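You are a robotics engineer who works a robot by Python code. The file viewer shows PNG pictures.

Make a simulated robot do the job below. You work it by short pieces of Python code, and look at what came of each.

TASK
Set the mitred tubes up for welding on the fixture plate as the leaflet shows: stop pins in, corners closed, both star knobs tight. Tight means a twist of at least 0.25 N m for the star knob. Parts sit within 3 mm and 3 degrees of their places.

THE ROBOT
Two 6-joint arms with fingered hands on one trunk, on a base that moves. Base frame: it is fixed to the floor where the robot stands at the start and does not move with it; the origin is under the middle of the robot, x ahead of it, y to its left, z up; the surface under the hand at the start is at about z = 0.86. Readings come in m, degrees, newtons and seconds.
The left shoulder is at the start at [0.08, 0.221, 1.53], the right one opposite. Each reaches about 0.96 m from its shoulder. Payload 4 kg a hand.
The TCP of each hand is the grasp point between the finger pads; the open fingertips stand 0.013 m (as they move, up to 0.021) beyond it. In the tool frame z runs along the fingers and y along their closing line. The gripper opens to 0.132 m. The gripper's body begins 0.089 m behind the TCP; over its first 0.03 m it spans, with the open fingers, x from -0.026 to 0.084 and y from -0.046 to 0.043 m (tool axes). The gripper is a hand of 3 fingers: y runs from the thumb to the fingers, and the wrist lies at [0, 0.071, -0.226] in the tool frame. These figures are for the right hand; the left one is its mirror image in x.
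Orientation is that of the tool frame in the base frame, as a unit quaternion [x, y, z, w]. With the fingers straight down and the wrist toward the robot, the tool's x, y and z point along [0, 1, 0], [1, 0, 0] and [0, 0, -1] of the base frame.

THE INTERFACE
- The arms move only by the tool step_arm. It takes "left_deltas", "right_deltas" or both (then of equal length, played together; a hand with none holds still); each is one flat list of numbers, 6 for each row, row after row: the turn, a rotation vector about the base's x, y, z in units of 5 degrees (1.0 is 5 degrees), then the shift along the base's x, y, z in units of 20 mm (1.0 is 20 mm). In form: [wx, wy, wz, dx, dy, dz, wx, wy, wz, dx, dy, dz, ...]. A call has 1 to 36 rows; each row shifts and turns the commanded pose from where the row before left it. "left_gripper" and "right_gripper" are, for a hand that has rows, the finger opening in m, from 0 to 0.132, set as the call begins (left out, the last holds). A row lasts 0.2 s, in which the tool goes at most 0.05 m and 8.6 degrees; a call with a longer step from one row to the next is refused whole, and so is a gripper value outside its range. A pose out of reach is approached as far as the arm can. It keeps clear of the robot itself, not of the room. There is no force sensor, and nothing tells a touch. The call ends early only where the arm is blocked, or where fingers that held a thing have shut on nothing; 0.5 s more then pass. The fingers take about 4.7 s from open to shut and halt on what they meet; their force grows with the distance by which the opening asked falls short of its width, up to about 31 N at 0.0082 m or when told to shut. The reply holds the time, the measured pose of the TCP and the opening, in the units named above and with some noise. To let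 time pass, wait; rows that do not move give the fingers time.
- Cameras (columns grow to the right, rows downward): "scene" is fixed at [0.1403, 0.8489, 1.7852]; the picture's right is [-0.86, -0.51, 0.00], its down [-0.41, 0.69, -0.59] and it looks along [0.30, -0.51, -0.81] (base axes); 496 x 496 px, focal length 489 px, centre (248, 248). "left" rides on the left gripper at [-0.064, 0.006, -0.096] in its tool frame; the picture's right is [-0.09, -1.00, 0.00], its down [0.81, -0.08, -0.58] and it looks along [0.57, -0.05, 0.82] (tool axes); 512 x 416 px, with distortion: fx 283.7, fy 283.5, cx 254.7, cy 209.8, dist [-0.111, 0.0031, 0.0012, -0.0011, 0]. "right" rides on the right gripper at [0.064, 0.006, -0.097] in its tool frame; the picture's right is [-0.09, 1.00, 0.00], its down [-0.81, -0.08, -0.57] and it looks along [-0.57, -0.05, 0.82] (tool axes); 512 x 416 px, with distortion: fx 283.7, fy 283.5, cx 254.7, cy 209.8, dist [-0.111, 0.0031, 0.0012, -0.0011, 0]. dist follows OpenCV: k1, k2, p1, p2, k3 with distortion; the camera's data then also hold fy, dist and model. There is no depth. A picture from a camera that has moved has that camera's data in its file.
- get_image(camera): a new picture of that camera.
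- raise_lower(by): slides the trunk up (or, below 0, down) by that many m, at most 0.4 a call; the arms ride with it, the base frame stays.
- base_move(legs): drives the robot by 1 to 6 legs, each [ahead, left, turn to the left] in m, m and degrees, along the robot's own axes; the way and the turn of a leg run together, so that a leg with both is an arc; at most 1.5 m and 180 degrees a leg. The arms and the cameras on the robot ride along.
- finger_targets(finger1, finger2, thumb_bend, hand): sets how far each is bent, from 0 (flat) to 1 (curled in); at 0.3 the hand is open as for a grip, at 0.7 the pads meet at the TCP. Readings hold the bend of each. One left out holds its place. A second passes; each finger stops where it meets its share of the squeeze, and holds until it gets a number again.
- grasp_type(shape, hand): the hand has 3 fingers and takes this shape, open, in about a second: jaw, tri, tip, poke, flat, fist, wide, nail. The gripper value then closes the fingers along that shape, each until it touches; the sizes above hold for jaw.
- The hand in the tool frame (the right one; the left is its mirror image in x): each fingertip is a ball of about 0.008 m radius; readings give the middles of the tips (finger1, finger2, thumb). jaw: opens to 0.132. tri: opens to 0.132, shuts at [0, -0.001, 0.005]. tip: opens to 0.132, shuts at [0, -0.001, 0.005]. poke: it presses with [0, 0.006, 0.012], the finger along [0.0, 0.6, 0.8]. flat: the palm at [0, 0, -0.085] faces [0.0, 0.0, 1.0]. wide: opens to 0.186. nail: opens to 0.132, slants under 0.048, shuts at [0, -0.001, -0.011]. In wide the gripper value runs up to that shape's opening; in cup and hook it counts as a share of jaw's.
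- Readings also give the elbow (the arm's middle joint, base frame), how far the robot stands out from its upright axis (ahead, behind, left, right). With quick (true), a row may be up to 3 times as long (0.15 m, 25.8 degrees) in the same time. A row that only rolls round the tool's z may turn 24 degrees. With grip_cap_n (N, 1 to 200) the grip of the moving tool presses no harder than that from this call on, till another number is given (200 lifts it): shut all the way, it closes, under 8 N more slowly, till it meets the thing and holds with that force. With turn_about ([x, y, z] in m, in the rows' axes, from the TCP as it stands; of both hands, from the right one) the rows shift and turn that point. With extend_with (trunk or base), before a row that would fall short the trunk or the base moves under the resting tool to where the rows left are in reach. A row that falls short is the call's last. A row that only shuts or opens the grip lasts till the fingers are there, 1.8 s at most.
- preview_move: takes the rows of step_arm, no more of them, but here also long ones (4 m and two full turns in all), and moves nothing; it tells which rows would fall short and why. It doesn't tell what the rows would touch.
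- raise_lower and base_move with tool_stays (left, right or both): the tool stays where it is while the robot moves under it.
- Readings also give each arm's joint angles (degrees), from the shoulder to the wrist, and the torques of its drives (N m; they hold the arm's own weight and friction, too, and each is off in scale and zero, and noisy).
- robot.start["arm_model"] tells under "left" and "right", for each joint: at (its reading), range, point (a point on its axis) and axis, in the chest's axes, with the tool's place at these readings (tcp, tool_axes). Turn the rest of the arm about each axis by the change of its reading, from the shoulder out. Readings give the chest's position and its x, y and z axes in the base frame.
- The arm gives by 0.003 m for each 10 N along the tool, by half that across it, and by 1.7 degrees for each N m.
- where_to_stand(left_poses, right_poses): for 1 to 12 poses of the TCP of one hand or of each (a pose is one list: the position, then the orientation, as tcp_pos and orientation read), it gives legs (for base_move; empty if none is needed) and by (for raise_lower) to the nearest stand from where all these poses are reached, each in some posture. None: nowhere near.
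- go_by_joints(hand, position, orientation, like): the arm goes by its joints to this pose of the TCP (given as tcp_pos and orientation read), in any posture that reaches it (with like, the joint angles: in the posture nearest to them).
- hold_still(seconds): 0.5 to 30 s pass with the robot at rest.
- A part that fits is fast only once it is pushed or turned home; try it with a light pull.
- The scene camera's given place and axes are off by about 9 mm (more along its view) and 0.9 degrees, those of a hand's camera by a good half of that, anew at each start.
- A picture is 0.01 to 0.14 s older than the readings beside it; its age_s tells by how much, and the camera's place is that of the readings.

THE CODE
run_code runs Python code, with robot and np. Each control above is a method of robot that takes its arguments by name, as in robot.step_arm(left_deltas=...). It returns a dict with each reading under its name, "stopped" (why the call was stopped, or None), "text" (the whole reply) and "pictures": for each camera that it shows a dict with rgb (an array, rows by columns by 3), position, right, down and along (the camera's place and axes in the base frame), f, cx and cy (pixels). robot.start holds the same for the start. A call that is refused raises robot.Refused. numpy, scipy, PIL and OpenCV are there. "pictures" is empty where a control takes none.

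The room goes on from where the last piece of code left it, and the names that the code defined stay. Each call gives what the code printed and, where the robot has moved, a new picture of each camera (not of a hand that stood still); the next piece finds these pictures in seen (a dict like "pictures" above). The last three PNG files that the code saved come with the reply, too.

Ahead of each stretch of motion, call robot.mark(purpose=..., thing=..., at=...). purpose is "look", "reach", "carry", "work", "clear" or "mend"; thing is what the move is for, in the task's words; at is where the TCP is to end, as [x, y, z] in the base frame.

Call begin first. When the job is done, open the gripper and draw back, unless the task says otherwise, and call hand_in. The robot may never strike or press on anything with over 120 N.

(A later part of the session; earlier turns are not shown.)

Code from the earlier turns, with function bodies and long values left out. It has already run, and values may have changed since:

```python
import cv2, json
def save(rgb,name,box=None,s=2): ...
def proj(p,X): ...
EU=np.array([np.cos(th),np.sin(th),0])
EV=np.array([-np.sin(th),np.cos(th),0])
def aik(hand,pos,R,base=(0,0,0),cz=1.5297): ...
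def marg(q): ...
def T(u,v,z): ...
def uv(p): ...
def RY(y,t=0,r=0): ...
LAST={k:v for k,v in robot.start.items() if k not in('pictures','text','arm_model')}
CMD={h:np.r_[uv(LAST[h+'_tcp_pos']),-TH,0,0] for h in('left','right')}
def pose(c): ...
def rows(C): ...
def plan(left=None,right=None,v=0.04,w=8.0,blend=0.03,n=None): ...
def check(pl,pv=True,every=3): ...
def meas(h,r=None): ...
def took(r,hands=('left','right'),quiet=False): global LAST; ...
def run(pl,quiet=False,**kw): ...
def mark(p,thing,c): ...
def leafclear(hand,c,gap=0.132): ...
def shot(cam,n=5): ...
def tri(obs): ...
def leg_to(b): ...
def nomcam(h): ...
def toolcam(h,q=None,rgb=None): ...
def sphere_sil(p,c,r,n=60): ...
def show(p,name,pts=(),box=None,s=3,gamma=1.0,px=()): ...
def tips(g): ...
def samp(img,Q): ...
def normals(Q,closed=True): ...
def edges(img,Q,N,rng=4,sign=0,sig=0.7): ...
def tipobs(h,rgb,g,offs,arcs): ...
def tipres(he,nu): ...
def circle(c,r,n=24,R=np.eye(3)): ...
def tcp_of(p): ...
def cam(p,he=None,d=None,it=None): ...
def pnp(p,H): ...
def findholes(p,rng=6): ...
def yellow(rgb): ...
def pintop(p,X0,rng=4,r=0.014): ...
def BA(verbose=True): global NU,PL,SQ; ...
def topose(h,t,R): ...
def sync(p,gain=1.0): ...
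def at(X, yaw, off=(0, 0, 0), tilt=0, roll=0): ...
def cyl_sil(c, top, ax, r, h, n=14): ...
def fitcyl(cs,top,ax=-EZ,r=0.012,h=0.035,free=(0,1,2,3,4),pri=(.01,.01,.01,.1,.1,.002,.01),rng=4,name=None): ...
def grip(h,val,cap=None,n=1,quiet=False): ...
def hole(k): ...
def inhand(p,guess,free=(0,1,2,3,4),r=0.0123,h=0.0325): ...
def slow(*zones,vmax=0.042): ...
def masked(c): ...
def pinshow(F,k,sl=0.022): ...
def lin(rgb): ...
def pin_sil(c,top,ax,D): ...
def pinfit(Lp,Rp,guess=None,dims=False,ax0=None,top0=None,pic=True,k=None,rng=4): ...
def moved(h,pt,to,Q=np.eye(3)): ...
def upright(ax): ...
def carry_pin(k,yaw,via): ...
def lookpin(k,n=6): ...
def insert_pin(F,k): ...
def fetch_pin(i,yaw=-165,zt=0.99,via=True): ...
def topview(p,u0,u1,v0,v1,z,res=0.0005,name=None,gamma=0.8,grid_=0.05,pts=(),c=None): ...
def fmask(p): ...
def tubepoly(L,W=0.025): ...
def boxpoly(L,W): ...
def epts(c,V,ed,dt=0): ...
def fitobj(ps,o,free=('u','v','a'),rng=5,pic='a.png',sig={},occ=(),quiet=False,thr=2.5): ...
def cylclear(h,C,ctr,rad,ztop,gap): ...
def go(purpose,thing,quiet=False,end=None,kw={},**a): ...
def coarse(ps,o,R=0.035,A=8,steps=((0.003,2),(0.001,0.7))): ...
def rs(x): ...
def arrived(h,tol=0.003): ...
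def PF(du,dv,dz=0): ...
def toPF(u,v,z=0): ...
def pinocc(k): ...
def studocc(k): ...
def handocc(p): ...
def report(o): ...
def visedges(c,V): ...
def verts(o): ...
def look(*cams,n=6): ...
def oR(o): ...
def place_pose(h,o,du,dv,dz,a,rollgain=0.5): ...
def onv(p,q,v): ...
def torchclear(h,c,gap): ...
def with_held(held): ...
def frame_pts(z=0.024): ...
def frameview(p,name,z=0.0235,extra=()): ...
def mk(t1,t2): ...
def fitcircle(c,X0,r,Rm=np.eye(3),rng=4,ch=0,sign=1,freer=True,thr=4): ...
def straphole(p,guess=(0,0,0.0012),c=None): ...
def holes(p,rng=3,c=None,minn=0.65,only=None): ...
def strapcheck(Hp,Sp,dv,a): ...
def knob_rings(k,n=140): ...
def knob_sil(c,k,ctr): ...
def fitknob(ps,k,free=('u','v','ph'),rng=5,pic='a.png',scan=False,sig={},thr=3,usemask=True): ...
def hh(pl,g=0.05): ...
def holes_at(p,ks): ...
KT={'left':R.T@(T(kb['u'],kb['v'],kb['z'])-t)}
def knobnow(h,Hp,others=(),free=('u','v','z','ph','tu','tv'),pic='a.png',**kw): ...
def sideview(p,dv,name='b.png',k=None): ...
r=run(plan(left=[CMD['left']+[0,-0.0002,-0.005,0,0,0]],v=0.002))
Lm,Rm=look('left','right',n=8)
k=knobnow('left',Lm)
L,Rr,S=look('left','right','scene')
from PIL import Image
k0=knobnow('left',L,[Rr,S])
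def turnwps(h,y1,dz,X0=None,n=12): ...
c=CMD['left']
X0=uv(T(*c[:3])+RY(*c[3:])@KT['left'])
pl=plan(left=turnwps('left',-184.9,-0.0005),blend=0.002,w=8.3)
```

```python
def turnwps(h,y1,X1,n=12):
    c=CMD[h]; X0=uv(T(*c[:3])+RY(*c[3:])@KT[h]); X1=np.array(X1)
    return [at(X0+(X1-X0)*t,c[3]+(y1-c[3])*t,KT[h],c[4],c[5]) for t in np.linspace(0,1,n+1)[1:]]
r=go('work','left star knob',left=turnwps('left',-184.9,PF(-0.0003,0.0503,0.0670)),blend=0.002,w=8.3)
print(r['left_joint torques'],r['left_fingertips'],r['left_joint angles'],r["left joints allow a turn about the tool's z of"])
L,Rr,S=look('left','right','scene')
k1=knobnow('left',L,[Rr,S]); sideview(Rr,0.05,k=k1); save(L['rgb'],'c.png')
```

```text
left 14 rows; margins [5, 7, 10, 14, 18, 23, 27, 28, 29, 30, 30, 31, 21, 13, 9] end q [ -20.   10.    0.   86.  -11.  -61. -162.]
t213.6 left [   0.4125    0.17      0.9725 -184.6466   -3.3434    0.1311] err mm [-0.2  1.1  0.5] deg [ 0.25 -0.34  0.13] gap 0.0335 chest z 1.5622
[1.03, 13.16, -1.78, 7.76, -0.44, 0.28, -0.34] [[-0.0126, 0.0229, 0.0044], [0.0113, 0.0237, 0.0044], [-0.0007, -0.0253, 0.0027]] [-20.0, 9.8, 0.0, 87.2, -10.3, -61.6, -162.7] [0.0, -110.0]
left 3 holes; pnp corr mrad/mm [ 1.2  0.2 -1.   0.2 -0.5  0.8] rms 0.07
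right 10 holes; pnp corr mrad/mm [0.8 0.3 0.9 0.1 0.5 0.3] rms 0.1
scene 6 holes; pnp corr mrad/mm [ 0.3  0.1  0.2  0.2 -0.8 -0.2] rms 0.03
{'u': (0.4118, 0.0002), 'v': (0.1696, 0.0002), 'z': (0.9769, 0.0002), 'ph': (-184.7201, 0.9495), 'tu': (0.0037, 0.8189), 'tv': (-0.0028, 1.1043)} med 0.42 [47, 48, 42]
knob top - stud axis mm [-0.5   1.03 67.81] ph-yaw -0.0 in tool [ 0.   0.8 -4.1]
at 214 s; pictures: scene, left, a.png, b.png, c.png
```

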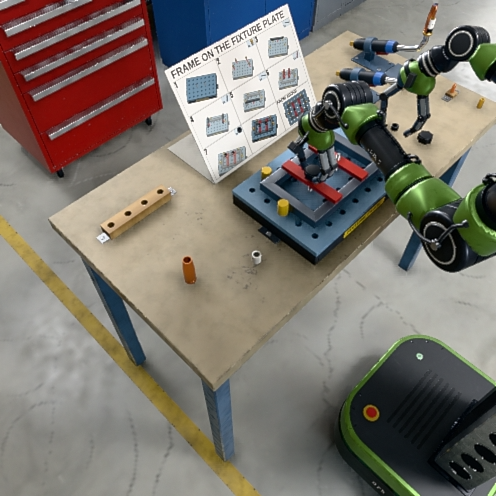

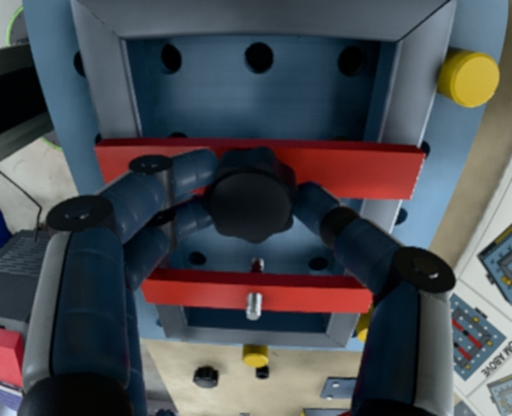

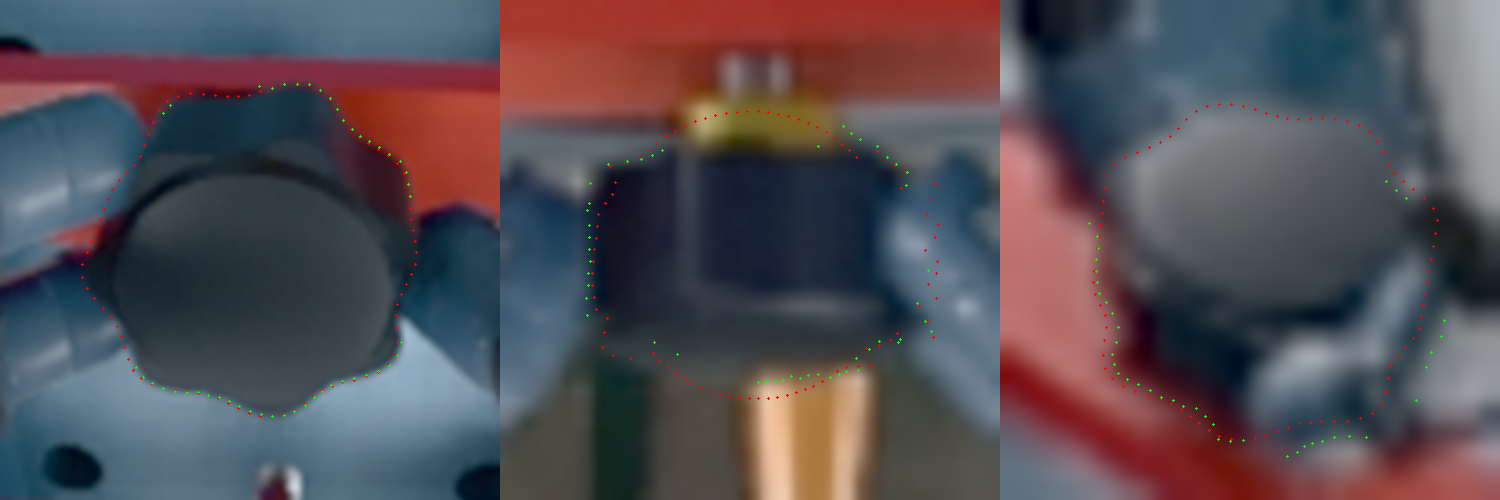

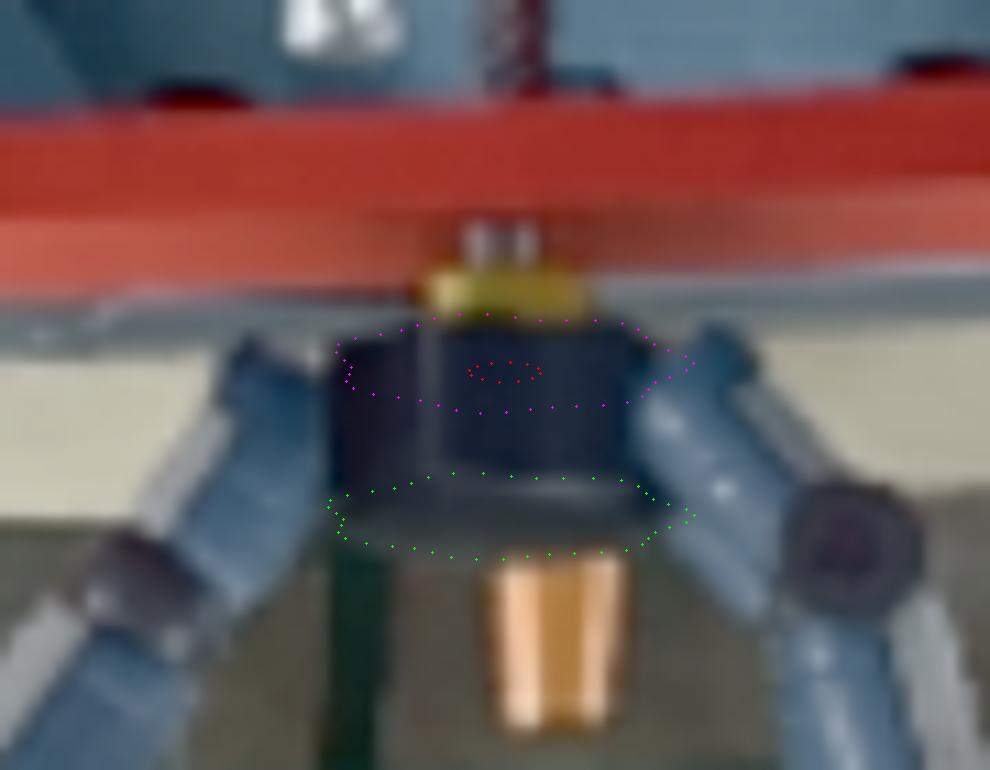

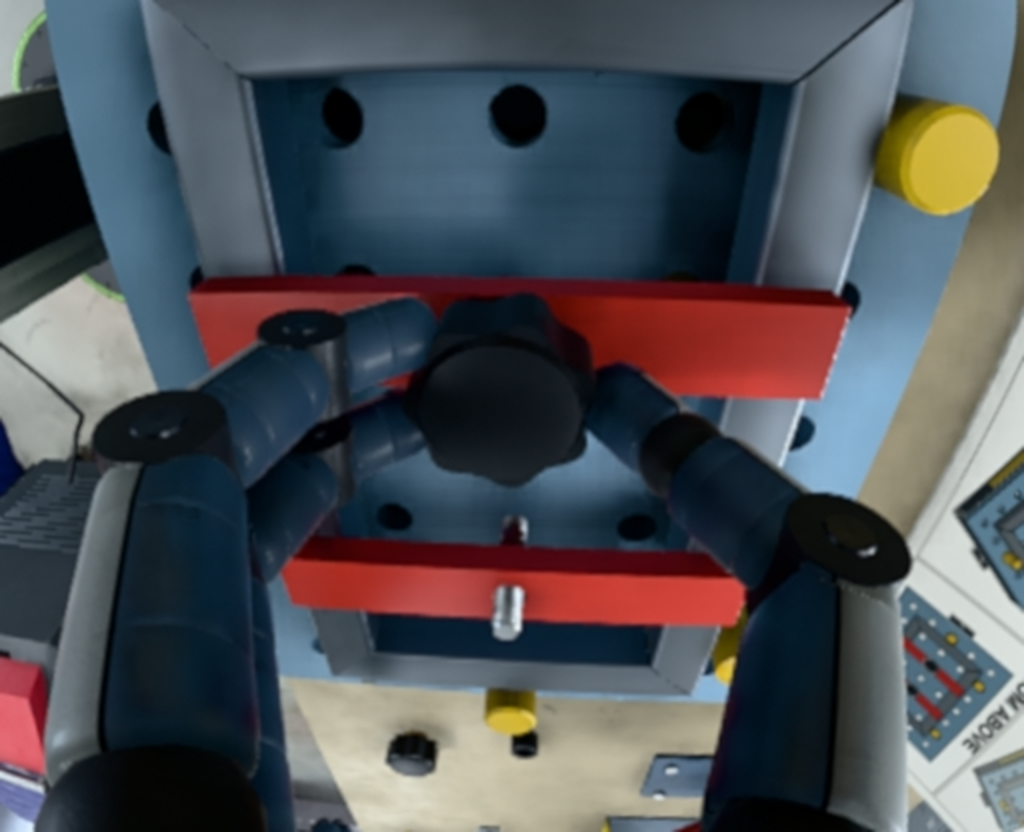

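```python
wp=turnwps('left',-82.0,PF(-0.0003,0.0503,0.0670))
mark('work','left star knob',wp[-1])
grip('left',0.049)
L,Rr,S=look('left','right','scene')
k2=knobnow('left',L,[Rr,S]); sideview(Rr,0.05,k=k2)
r=go(None,'left star knob',left=wp,blend=0.002,w=8.3)
print(r['left_joint torques'],r['left_fingertips'],r['left_joint angles'])
L,Rr,S=look('left','right','scene')
k3=knobnow('left',L,[S]); save(L['rgb'],'c.png')
```

```text
t214.7 left [   0.4128    0.1699    0.9732 -184.6484   -3.2505    0.1982] err mm [0.1 1.  1.2] deg [ 0.25 -0.25  0.2 ] gap 0.0486 chest z 1.5636
[[-0.0116, 0.0315, 0.0049], [0.012, 0.032, 0.005], [-0.0008, -0.0341, 0.0043]] [0.55, 0.55, 0.55] [-0.3, 13.96, -0.6, 8.88, -0.19, 0.35, -0.16]
right 10 holes; pnp corr mrad/mm [0.6 0.7 1.1 0.3 0.5 0.3] rms 0.15
scene 7 holes; pnp corr mrad/mm [ 0.3 -0.2  1.1 -0.6 -1.3 -0.6] rms 0.07
{'u': (0.4121, 0.0001), 'v': (0.1694, 0.0002), 'z': (0.9772, 0.0001), 'ph': (-183.3776, 0.3793), 'tu': (0.0068, 0.4884), 'tv': (-0.2542, 0.6324)} med 0.29 [75, 53, 51]
knob top - stud axis mm [-0.2   0.77 68.08] ph-yaw 1.3 in tool [ 1.   0.7 -4.3]
left 14 rows; margins [9, 13, 21, 31, 30, 30, 29, 28, 27, 23, 18, 14, 10, 7, 6] end q [ -24.   24.    0.   66.  -33. -109.  -63.]
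t217.9 left [  0.4123   0.1697   0.9729 -82.2229  -2.8562   0.2638] err mm [0.4 0.2 0.9] deg [-0.22  0.14  0.26] gap 0.0486 chest z 1.5636
[0.42, 19.6, -1.2, 8.31, -0.31, -0.29, -0.18] [[-0.0116, 0.0315, 0.0049], [0.0116, 0.0335, 0.0054], [-0.0008, -0.0341, 0.0043]] [-24.1, 23.7, 0.0, 67.3, -33.1, -109.3, -63.9]
left 3 holes; pnp corr mrad/mm [-1.8 -1.9 -1.7 -0.  -0.9 -0.8] rms 0.01
right 9 holes; pnp corr mrad/mm [ 0.7  0.2  0.9 -0.1  0.4  0.4] rms 0.08
scene 8 holes; pnp corr mrad/mm [ 0.3  0.2  1.  -0.4 -0.8 -0. ] rms 0.08
{'u': (0.4114, 0.0002), 'v': (0.1698, 0.0001), 'z': (0.9776, 0.0002), 'ph': (-80.3659, 0.3283), 'tu': (0.3179, 0.8506), 'tv': (0.2785, 0.5034)} med 0.2 [61, 53]
knob top - stud axis mm [-0.91  1.27 68.49] ph-yaw 1.8 in tool [-0.9 -0.2 -4.8]
at 218 s; pictures: scene, left, b.png, a.png, c.png
```

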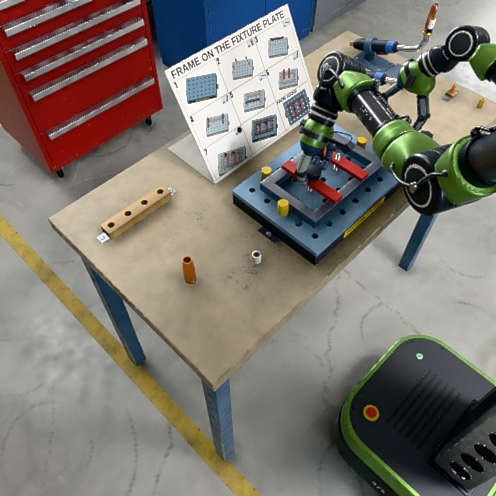

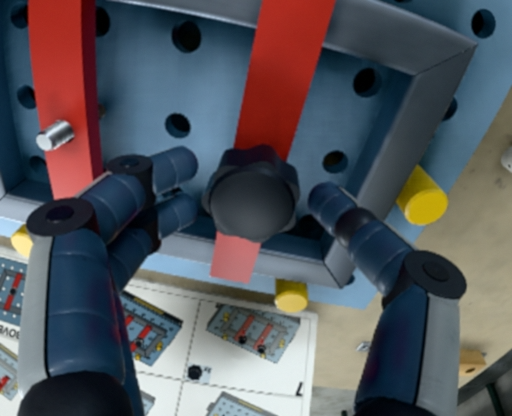

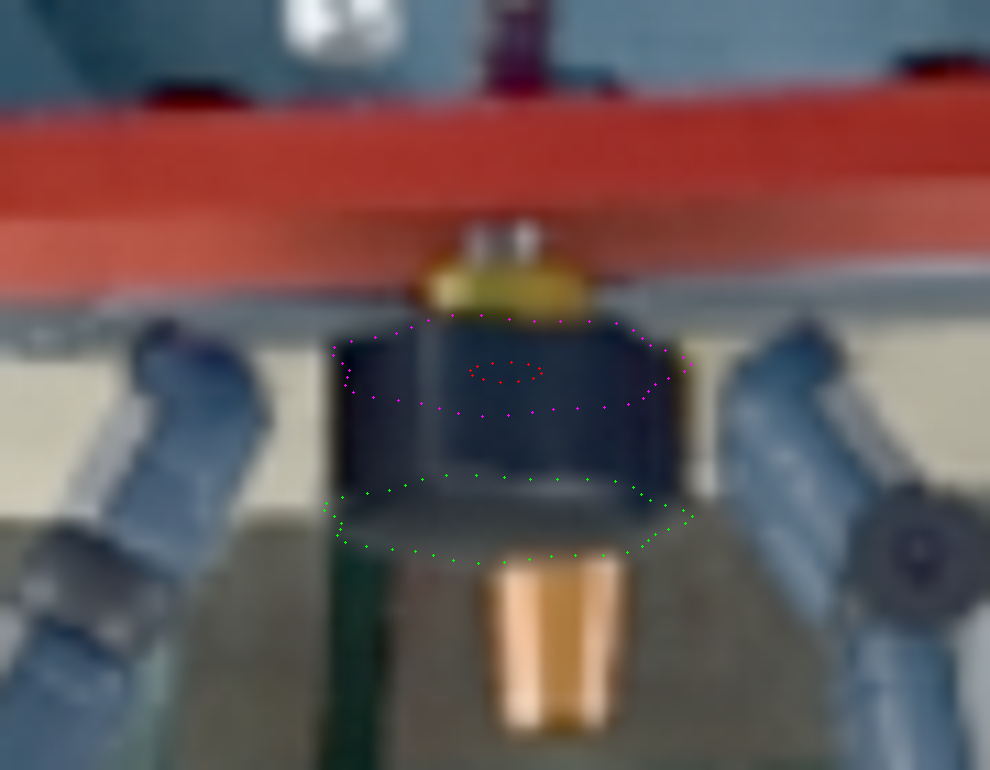

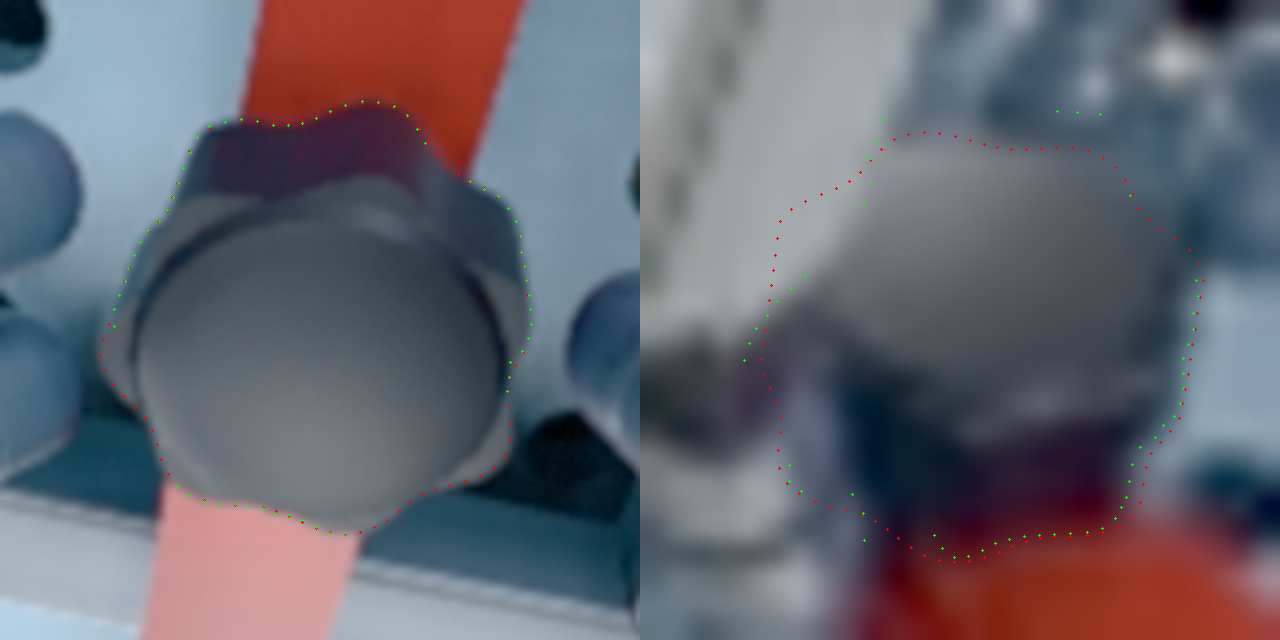

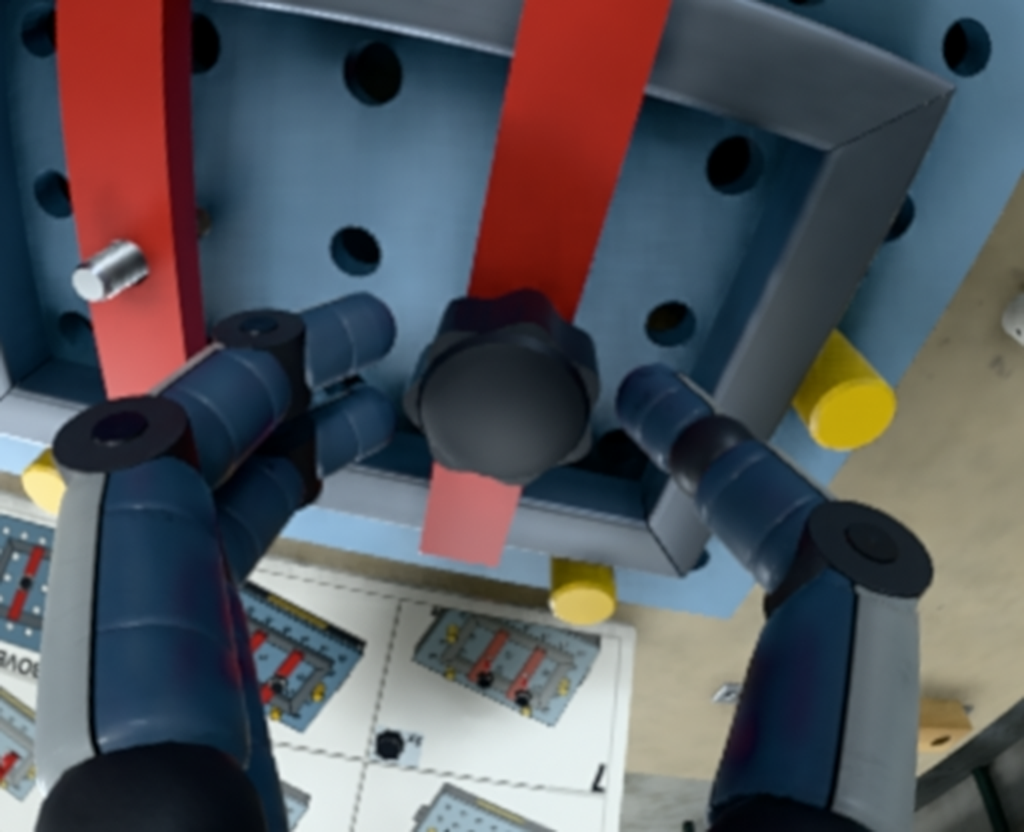

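```python
def hubz(p,dv):
    # height of the brass hub's centroid, from the other hand's side view
    c=pnp(p,p['holes'])[0] if len(p.get('holes',()))>=4 else cam(p)
    d=uv(c['position'])[:2]-PF(0,dv,0)[:2]; d/=np.linalg.norm(d); s=np.array([-d[1],d[0]])
    zs=np.arange(0.030,0.062,0.00025); rgb=np.asarray(p['rgb'],np.float32); prof=[]
    for z in zs:
        X=[T(*(PF(0,dv,z)+np.r_[d*np.sqrt(0.009**2-a*a)+s*a,0])) for a in np.linspace(-0.007,0.007,15)]
        q=proj(c,np.array(X)).astype(np.float32); v=cv2.remap(rgb,q[None,:,0],q[None,:,1],cv2.INTER_CUBIC)[0].mean(0); prof.append(v[1]-v[2])
    prof=np.array(prof); w=np.maximum(prof-0.5*prof.max(),0); k=zs[w>0]
    return round(1000*(w@zs)/w.sum(),2),round(1000*k.min(),1),round(1000*k.max(),1)
ZK={'left':0.0670}
r=grip('left',0.0,25); print(r['left_joint torques'])
ZK['left']-=0.0007
r=go(None,'left star knob',left=turnwps('left',-184.9,PF(-0.0005,0.0503,ZK['left'])),blend=0.002,w=8.3)
print(r['left_joint torques'],r['left_fingertips'],r['left_joint angles'])
L,Rr,S=look('left','right','scene')
k4=knobnow('left',L,[Rr,S]); sideview(Rr,0.05,k=k4); print(hubz(Rr,0.05))
```

```text
t219.5 left [  0.4132   0.1703   0.9718 -82.2229  -2.8562   0.2638] err mm [ 1.3  0.7 -0.2] deg [-0.22  0.14  0.26] gap 0.0339 chest z 1.5624
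[[-0.0126, 0.0243, 0.0051], [0.0124, 0.0225, 0.0044], [0.0002, -0.0259, 0.0027]] [0.6, 0.61, 0.59] [-1.59, 20.71, -0.89, 8.72, -0.31, -0.12, -0.21]
[-1.59, 20.71, -0.89, 8.72, -0.31, -0.12, -0.21]
left 14 rows; margins [5, 7, 10, 14, 18, 23, 27, 28, 29, 30, 30, 31, 21, 13, 9] end q [ -20.   10.    0.   86.  -11.  -61. -162.]
t222.8 left [   0.413     0.1682    0.9711 -185.0524   -2.5708   -0.1493] err mm [ 0.5 -0.7 -0.2] deg [-0.15  0.43 -0.15] gap 0.0338 chest z 1.5625
[1.24, 15.55, -0.86, 9.18, -0.72, 0.17, -0.5] [[-0.0126, 0.0243, 0.0051], [0.0124, 0.0225, 0.0044], [0.0002, -0.0259, 0.0027]] [-20.2, 9.3, 0.0, 87.4, -10.7, -60.5, -162.5]
right 8 holes; pnp corr mrad/mm [ 0.9 -0.   0.8 -0.2  0.4  0.4] rms 0.07
scene 6 holes; pnp corr mrad/mm [ 0.5  0.1  0.2  0.1 -0.8  0. ] rms 0.04
{'u': (0.4126, 0.0002), 'v': (0.1688, 0.0002), 'z': (0.9766, 0.0002), 'ph': (-183.5429, 0.5763), 'tu': (0.1472, 0.7244), 'tv': (0.0475, 0.9635)} med 0.29 [44, 49, 38]
knob top - stud axis mm [ 0.29  0.25 67.5 ] ph-yaw 1.5 in tool [-0.5  0.7 -5. ]
(np.float64(44.54), np.float64(42.0), np.float64(46.8))
at 223 s; pictures: scene, left, a.png, b.png
```

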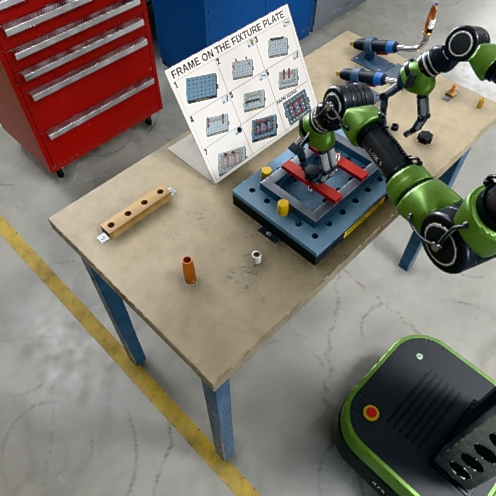

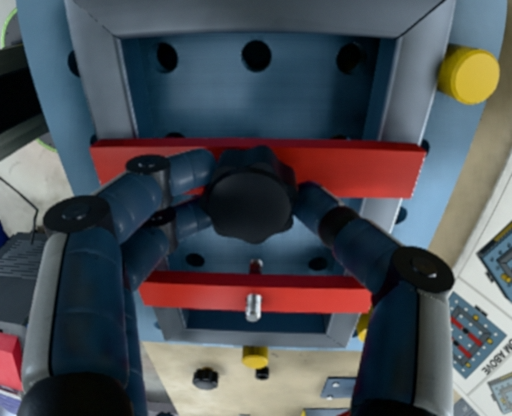

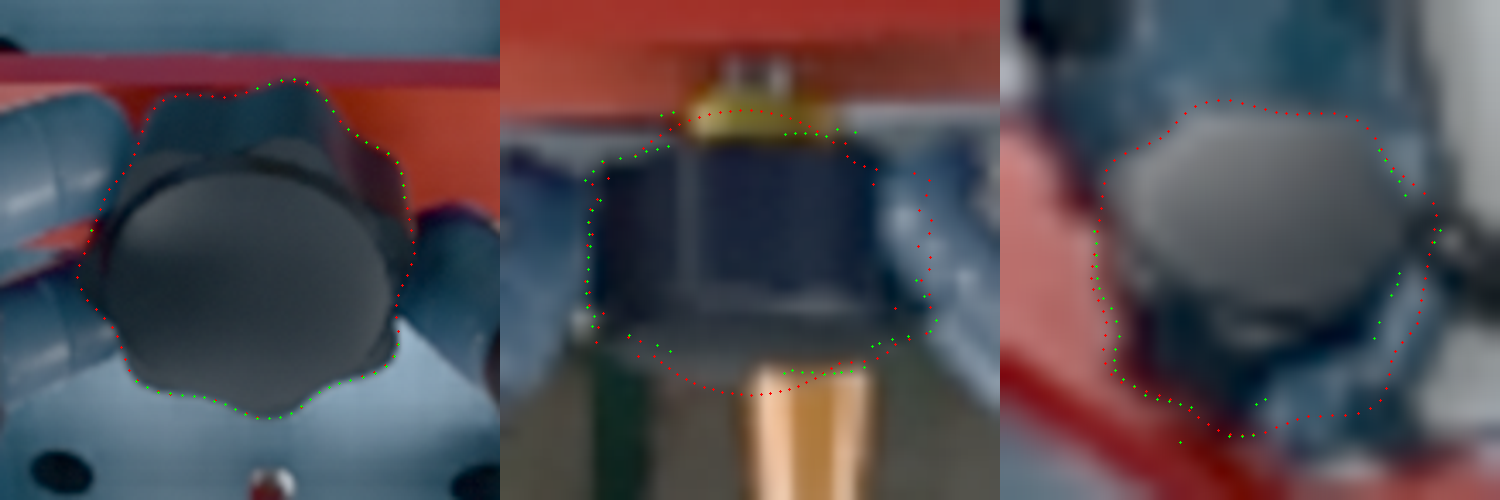

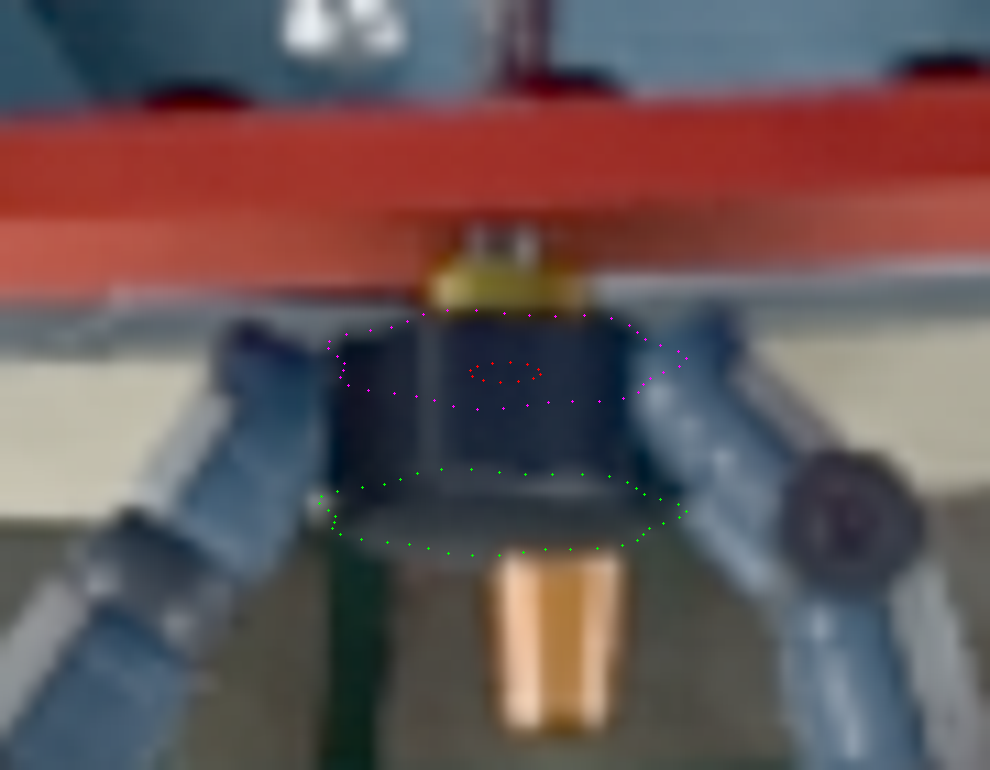

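```python
KT['right']=KT['left']*[-1,1,1]
for h,dv in(('left',0.05),('right',-0.05)):
  for tl in(-3,-6,-9,-12):
    ys=np.arange(-200,60,10); o=[]
    for y in ys:
        c=at(PF(0,dv,0.065),y,KT[h],tl); q=aik(h,*pose(c),LAST['robot x, y, heading'],LAST['chest position'][2]); o.append(int(marg(q)))
    print(h,tl,[(int(y),m) for y,m in zip(ys,o) if m>-8])
for y in(-190,-120,-80,-60,-36):
    c=at(PF(0,0.05,0.065),y,KT['left'],-9); print(y,np.round(aik('left',*pose(c),LAST['robot x, y, heading'],LAST['chest position'][2])),round(leafclear('left',c,0.05),3),round(hh({'left':[c],'right':[CMD['right']]}),3))
print([ (j['range']) for j in robot.start['arm_model']['left']['joints']] if 'joints' in robot.start['arm_model']['left'] else robot.start['arm_model']['left'])
```

```text
left -3 [(-200, -6), (-190, 3), (-180, 15), (-170, 27), (-160, 30), (-150, 29), (-140, 28), (-130, 27), (-120, 25), (-110, 19), (-100, 14), (-90, 9), (-80, 5), (-70, 1), (-60, -1), (-50, -4), (-40, -6), (0, -7), (10, -5), (20, -2), (30, 0), (40, 4), (50, 8)]
left -6 [(-200, -6), (-190, 2), (-180, 14), (-170, 26), (-160, 30), (-150, 29), (-140, 28), (-130, 27), (-120, 25), (-110, 20), (-100, 15), (-90, 10), (-80, 6), (-70, 2), (-60, 0), (-50, -3), (-40, -5), (-30, -7), (-20, -7), (-10, -7), (0, -6), (10, -4), (20, -1), (30, 1), (40, 5), (50, 9)]
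left -9 [(-200, -6), (-190, 2), (-180, 13), (-170, 24), (-160, 29), (-150, 28), (-140, 28), (-130, 27), (-120, 25), (-110, 20), (-100, 16), (-90, 11), (-80, 7), (-70, 3), (-60, 0), (-50, -2), (-40, -4), (-30, -5), (-20, -6), (-10, -6), (0, -4), (10, -3), (20, 0), (30, 2), (40, 6), (50, 10)]
left -12 [(-200, -6), (-190, 1), (-180, 12), (-170, 23), (-160, 28), (-150, 27), (-140, 27), (-130, 27), (-120, 25), (-110, 21), (-100, 16), (-90, 12), (-80, 8), (-70, 4), (-60, 1), (-50, -1), (-40, -3), (-30, -4), (-20, -4), (-10, -4), (0, -3), (10, -1), (20, 0), (30, 3), (40, 7), (50, 11)]
right -3 [(-200, 29), (-190, 30), (-180, 18), (-170, 6), (-160, -7), (-150, 4), (-140, 16), (-130, 28), (-120, 29), (-110, 29), (-100, 28), (-90, 26), (-80, 25), (-70, 20), (-60, 15), (-50, 10), (-40, 5), (-30, 1), (-20, -1), (-10, -3), (0, -5), (10, -7), (20, -7), (30, -7), (40, -6), (50, -4)]
right -6 [(-200, 29), (-190, 28), (-180, 17), (-170, 5), (-160, -7), (-150, 3), (-140, 15), (-130, 27), (-120, 29), (-110, 28), (-100, 27), (-90, 26), (-80, 25), (-70, 20), (-60, 15), (-50, 11), (-40, 6), (-30, 2), (-20, 0), (-10, -3), (0, -4), (10, -6), (20, -6), (30, -6), (40, -5), (50, -3)]
right -9 [(-200, 28), (-190, 27), (-180, 16), (-170, 4), (-160, -7), (-150, 2), (-140, 14), (-130, 25), (-120, 28), (-110, 27), (-100, 27), (-90, 26), (-80, 25), (-70, 21), (-60, 16), (-50, 11), (-40, 7), (-30, 4), (-20, 0), (-10, -1), (0, -3), (10, -5), (20, -5), (30, -5), (40, -4), (50, -2)]
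right -12 [(-200, 27), (-190, 26), (-180, 15), (-170, 4), (-160, -7), (-150, 2), (-140, 13), (-130, 24), (-120, 27), (-110, 27), (-100, 26), (-90, 26), (-80, 25), (-70, 21), (-60, 17), (-50, 12), (-40, 8), (-30, 5), (-20, 2), (-10, 0), (0, -2), (10, -3), (20, -4), (30, -3), (40, -2), (50, 0)]
-190 [ -19.   14.    0.   82.   -5.  -65. -170.] 0.192 0.198
-120 [-23.  18.   0.  75. -31. -89. -98.] 0.213 0.167
-80 [ -22.   22.    0.   70.  -27. -108.  -63.] 0.219 0.167
-60 [ -21.   24.    0.   67.  -21. -115.  -44.] 0.211 0.173
-36 [ -20.   25.    0.   65.  -10. -120.  -19.] 0.205 0.179
{'at': [59.59, 32.46, 0.0, 62.22, -36.84, -112.68, -68.68], 'range': [[-107.0, 107.0], [-66.0, 124.0], [0.0, 0.0], [2.0, 147.0], [-164.0, 164.0], [-115.0, 115.0], [-172.0, 172.0]], 'point': [[0.0754, 0.2176, 0.1044], [0.0757, 0.2178, 0.0008], [0.1065, 0.2701, -0.0939], [0.1946, 0.4196, -0.2945], [0.2515, 0.5164, -0.3231], [0.3688, 0.7162, -0.3033], [0.324, 0.7164, -0.3572]], 'axis': [[-0.0028, -0.002, 1.0], [0.8624, -0.5062, 0.0014], [0.0, 0.0, 0.0], [0.8624, -0.5062, 0.0014], [-0.5043, -0.8594, -0.0847], [0.7166, -0.3617, -0.5963], [0.639, -0.0022, 0.7692]], 'slides': [False, False, False, False, False, False, False], 'tcp': [0.2992, 0.7169, -0.5293], 'tool_axes': [[-0.0001, 1.0, 0.0029], [1.0, 0.0001, 0.0049], [0.0049, 0.0029, -1.0]]}
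at 223 s; pictures: none, as the robot has not moved
```

```python
b0=np.array(LAST['robot x, y, heading'])
for cz in(1.5625,1.587):
  for du in(0,0.04,0.08):
    b=b0+np.r_[EU[:2]*du,0]
    for h,dv in(('left',0.05),('right',-0.05)):
      for tl in(-3,-7):
        o=[aik(h,*pose(at(PF(0,dv,0.064),y,KT[h],tl)),b,cz) for y in np.arange(-60,60,10)]
        print(cz,du,h,tl,[int(round(marg(q))) for q in o],np.round(o[4]))
c0=CMD['left'].copy()
pl=plan(left=turnwps('left',-33,PF(0,0.05,0.066)),blend=0.002,w=8.3); check(pl)
```

```text
1.5625 0 left -3 [-2, -5, -7, -8, -8, -8, -7, -5, -3, 1, 4, 9] [ -19.   31.    0.   56.   -1. -123.   -1.]
1.5625 0 left -7 [0, -3, -5, -7, -7, -7, -6, -4, -1, 2, 6, 10] [ -19.   27.    0.   62.   -1. -122.   -2.]
1.5625 0 right -3 [15, 10, 6, 2, -1, -4, -6, -7, -7, -7, -6, -4] [ -17.   29.    0.   58.   24. -116.   42.]
1.5625 0 right -7 [16, 11, 7, 3, 0, -2, -4, -6, -6, -6, -5, -3] [ -18.   27.    0.   62.   22. -115.   43.]
1.5625 0.04 left -3 [-6, -9, -11, -12, -13, -12, -11, -9, -6, -2, 2, 7] [ -20.   23.    0.   68.    0. -128.    0.]
1.5625 0.04 left -7 [-4, -7, -9, -10, -11, -10, -9, -7, -4, -1, 3, 8] [ -20.   20.    0.   72.    0. -126.    0.]
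1.5625 0.04 right -3 [13, 8, 3, -1, -4, -7, -10, -11, -12, -12, -11, -9] [ -18.   22.    0.   69.   25. -119.   45.]
1.5625 0.04 right -7 [14, 9, 5, 1, -3, -6, -8, -9, -10, -10, -9, -7] [ -19.   20.    0.   73.   23. -118.   46.]
1.5625 0.08 left -3 [-9, -12, -14, -16, -16, -15, -14, -11, -8, -4, 0, 5] [ -22.   17.    0.   77.    1. -131.    2.]
1.5625 0.08 left -7 [-7, -10, -12, -13, -13, -13, -11, -9, -6, -2, 2, 7] [ -22.   14.    0.   81.    1. -128.    2.]
1.5625 0.08 right -3 [12, 7, 2, -2, -6, -10, -12, -14, -15, -15, -14, -12] [ -20.   15.    0.   79.   27. -121.   48.]
1.5625 0.08 right -7 [13, 8, 4, -1, -4, -8, -10, -12, -13, -13, -12, -10] [ -21.   13.    0.   82.   24. -119.   48.]
1.587 0 left -3 [3, 0, -2, -3, -3, -3, -2, 0, 2, 5, 8, 12] [ -19.   32.    0.   49.   -1. -118.   -1.]
1.587 0 left -7 [4, 1, -1, -2, -2, -2, -1, 1, 3, 6, 10, 14] [ -19.   28.    0.   56.   -1. -117.   -1.]
1.587 0 right -3 [19, 14, 10, 6, 3, 1, -1, -2, -2, -2, -1, 1] [ -17.   31.    0.   52.   23. -112.   40.]
1.587 0 right -7 [20, 15, 11, 8, 5, 2, 0, -1, -1, -1, 0, 2] [ -18.   28.    0.   57.   21. -110.   41.]
1.587 0.04 left -3 [-2, -5, -7, -8, -8, -8, -7, -5, -2, 2, 6, 10] [ -20.   24.    0.   62.    0. -123.    0.]
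1.587 0.04 left -7 [0, -3, -5, -6, -7, -6, -5, -3, 0, 3, 7, 11] [ -20.   21.    0.   68.    0. -122.    0.]
1.587 0.04 right -3 [17, 12, 7, 3, 0, -3, -5, -7, -7, -7, -6, -4] [ -18.   23.    0.   64.   24. -115.   43.]
1.587 0.04 right -7 [18, 13, 9, 5, 1, -2, -4, -5, -6, -6, -5, -3] [ -19.   20.    0.   68.   22. -114.   44.]
1.587 0.08 left -3 [-5, -8, -10, -11, -12, -11, -9, -7, -4, 0, 4, 9] [ -22.   17.    0.   73.    1. -127.    2.]
1.587 0.08 left -7 [-3, -6, -8, -9, -9, -9, -7, -5, -2, 2, 6, 10] [ -22.   14.    0.   77.    1. -124.    2.]
1.587 0.08 right -3 [16, 10, 6, 1, -3, -6, -8, -10, -11, -11, -10, -8] [ -20.   16.    0.   74.   26. -118.   46.]
1.587 0.08 right -7 [17, 12, 7, 3, -1, -4, -6, -8, -9, -9, -8, -6] [ -21.   14.    0.   78.   23. -116.   47.]
left 20 rows; margins [9, 13, 21, 31, 30, 30, 29, 28, 27, 23, 19, 14, 10, 7, 3, 0, -2, -4, -6, -7, -7] end q [ -20.   30.    0.   57.   -9. -123.  -15.]
left hand would fall short: row 16, 17, 18, 19 (row 16: joint 5 at its end (1 is at the shoulder); short by 0.003 m and 6.0 degrees; no clear posture reaches the last pose from here; it does with the base 0.0 m ahead and -0.3 to the left; it does with the tool turned by [-1.0, -30.0, 1.0] degrees about the base axes; with extend_with the robot looks for a place from which the rows are in reach)
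left fingertips at the last pose, as now bent (base frame): [[0.448, 0.041, 0.968], [0.465, 0.058, 0.968], [0.423, 0.085, 0.967]]
at 223 s; pictures: scene
```

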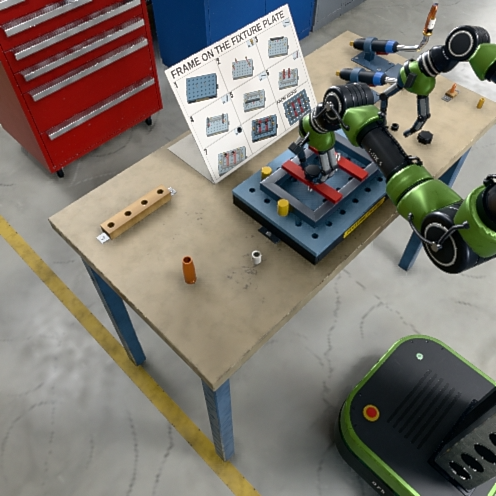

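```python
for cz in(1.5625,1.587):
  for du in(-0.03,-0.045,-0.06,-0.075):
   for dvb in (0,):
    b=b0+np.r_[EU[:2]*du+EV[:2]*dvb,0]
    for h,dv in(('left',0.05),('right',-0.05)):
        ys=np.arange(-190,150,10) if h=='left' else np.arange(-150,180,10)
        o=[aik(h,*pose(at(PF(0,dv,0.065),y,(0,0,-0.0045),0)),b,cz) for y in ys]
        if any(q is None for q in o): print(cz,du,h,'None'); continue
        o=np.array(o); print(cz,du,h,'j4 min',o[:,3].min().round(),'j6',o[:,5].min().round(1),o[:,5].max().round(),'j7',o[[0,-1],6].round())
```

```text
1.5625 -0.03 left j4 min 36.0 j6 -117.4 -55.0 j7 [-169.  150.]
1.5625 -0.03 right j4 min 30.0 j6 -115.0 -55.0 j7 [ 165. -141.]
1.5625 -0.045 left j4 min 22.0 j6 -111.5 -54.0 j7 [-170.  149.]
1.5625 -0.045 right None
1.5625 -0.06 left None
1.5625 -0.06 right None
1.5625 -0.075 left None
1.5625 -0.075 right None
1.587 -0.03 left j4 min 20.0 j6 -108.7 -51.0 j7 [-169.  148.]
1.587 -0.03 right None
1.587 -0.045 left None
1.587 -0.045 right None
1.587 -0.06 left None
1.587 -0.06 right None
1.587 -0.075 left None
1.587 -0.075 right None
at 223 s; pictures: none, as the robot has not moved
```

```python
AX={'left':(-0.0008,0.0503),'right':(0,-0.05)}
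def rollplan(h,y1,ztop,prof=(7,14,20,21,20,14,7),wait=True):
    c0=CMD[h].copy(); c1=np.r_[PF(*AX[h],ztop-0.0041),y1,0,0]; f=np.cumsum(prof)/sum(prof); C=[c0,c0] if wait else [c0]
    for t in f[:-1]:
        c=(c0+c1)/2; c[3]=c0[3]+(y1-c0[3])*t
        if abs(c0[4])>1e-6 or abs(c0[5])>1e-6: c[4:]=0
        C.append(c)
    return {h:np.array(C+[c1])}
def back(h,y1,ztop,**k): return run(rollplan(h,y1,ztop,**k),**{h+'_gripper':0.049})
def fwd(h,y1,ztop,cap=25,**k):
    r=run(rollplan(h,y1,ztop,**k),**{h+'_gripper':0.0,'grip_cap_n':cap}); print('   ',r[h+'_joint torques'],r[h+'_fingertips']); return r
check(rollplan('left',-82,ZK['left']))
mark('work','left star knob',rollplan('left',-82,ZK['left'])['left'][-1])
r=back('left',-82,ZK['left'])
L,=look('left'); k=knobnow('left',L)
```

```text
left 8 rows; margins [9, 9, 19, 31, 29, 26, 15, 8, 5] end q [ -25.   26.    0.   63.  -35. -110.  -63.]
every row is in reach
left fingertips at the last pose, as now bent (base frame): [[0.426, 0.044, 0.966], [0.45, 0.042, 0.966], [0.443, 0.091, 0.968]]
t225.8 left [  0.411    0.1684   0.9698 -82.2104   0.4576  -0.0238] err mm [-0.5 -0.5 -1.5] deg [-0.21  0.46 -0.02] gap 0.0493 chest z 1.5625
left 4 holes; pnp corr mrad/mm [-2.5 -0.6  0.5 -0.  -1.1  0.4] rms 0.04
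{'u': (0.4116, 0.0002), 'v': (0.1687, 0.0001), 'z': (0.9764, 0.0002), 'ph': (-80.923, 0.4445), 'tu': (-1.1887, 1.0057), 'tv': (0.0153, 0.6842)} med 0.16 [58]
knob top - stud axis mm [-0.67  0.17 67.31] ph-yaw 1.3 in tool [ 0.1  0.4 -5.6]
at 226 s; pictures: scene, left, a.png
```

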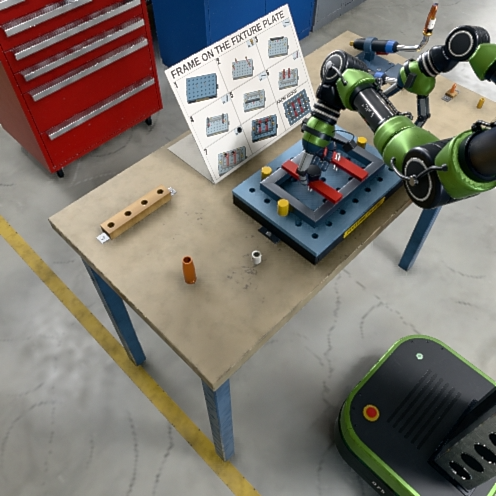

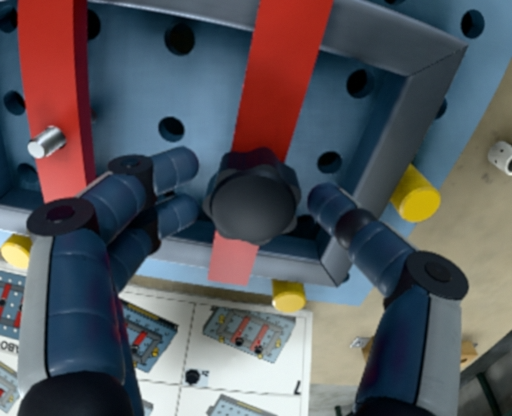

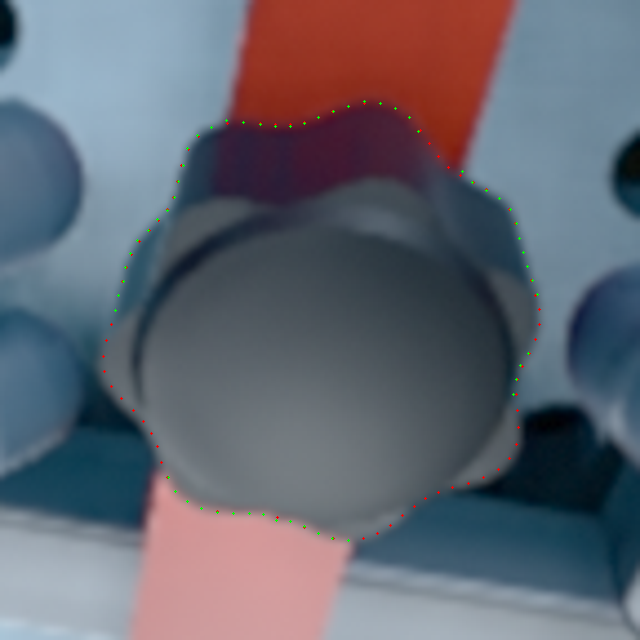

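```python
HZ=[44.54]
for i in range(3):
    if i: back('left',-82,ZK['left'])
    ZK['left']-=0.0003
    r=fwd('left',-184.9,ZK['left'])
    L,Rr=look('left','right'); k=knobnow('left',L,quiet=True); hz=hubz(Rr,0.05); HZ.append(hz[0]); print('hub',hz)
    if r['stopped'] or abs(k['ph']-meas('left')[3])>6: break
sideview(Rr,0.05,k=k); print(HZ)
```

```text
t228.8 left [   0.4116    0.1679    0.9701 -184.8026    0.0522    0.3198] err mm [ 0.1 -0.9 -0.9] deg [0.1  0.05 0.32] gap 0.0346 chest z 1.5621
    [0.89, 16.0, -0.95, 10.28, -0.23, 0.66, -0.25] [[-0.0119, 0.0232, 0.0059], [0.012, 0.0226, 0.0054], [0.0001, -0.025, 0.0025]]
left 3 holes; pnp corr mrad/mm [ 1.3 -0.1 -1.6  0.5  0.8 -0.4] rms 0.01
right 10 holes; pnp corr mrad/mm [0.7 0.9 1.4 0.3 0.5 0.4] rms 0.1
Traceback (most recent call last):
  File "code107", line 6, in <module>
    L,Rr=look('left','right'); k=knobnow('left',L,quiet=True); hz=hubz(Rr,0.05); HZ.append(hz[0]); print('hub',hz)
                                 ~~~~~~~^^^^^^^^^^^^^^^^^^^^^
  File "code94", line 11, in knobnow
    k=fitknob([Hp]+list(others),dict(KN,u=q[0],v=q[1],z=q[2],ph=topose(h,t,R)[3]),free,pic=pic,**kw)
TypeError: fitknob() got an unexpected keyword argument 'quiet'
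at 229 s; pictures: scene, left
```

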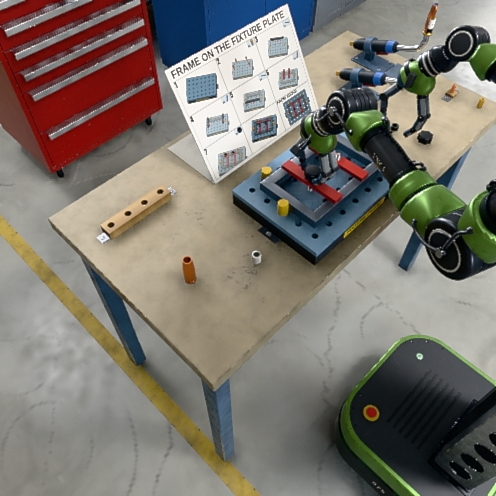

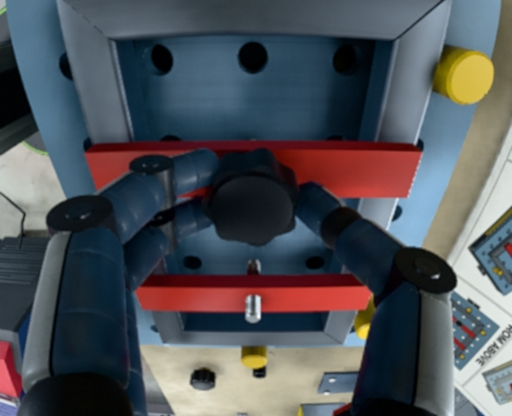

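```python
k=knobnow('left',L); hz=hubz(Rr,0.05); HZ.append(hz[0]); print('hub',hz); sideview(Rr,0.05,k=k)
```

```text
{'u': (0.4119, 0.0002), 'v': (0.1679, 0.0002), 'z': (0.9769, 0.0003), 'ph': (-181.7266, 0.71), 'tu': (-0.3983, 1.1678), 'tv': (-0.004, 1.2619)} med 0.1 [43]
knob top - stud axis mm [-0.36 -0.64 67.79] ph-yaw 3.1 in tool [ 0.3 -0.2 -6.1]
hub (np.float64(43.99), np.float64(41.5), np.float64(46.3))
at 229 s; pictures: a.png, b.png
```

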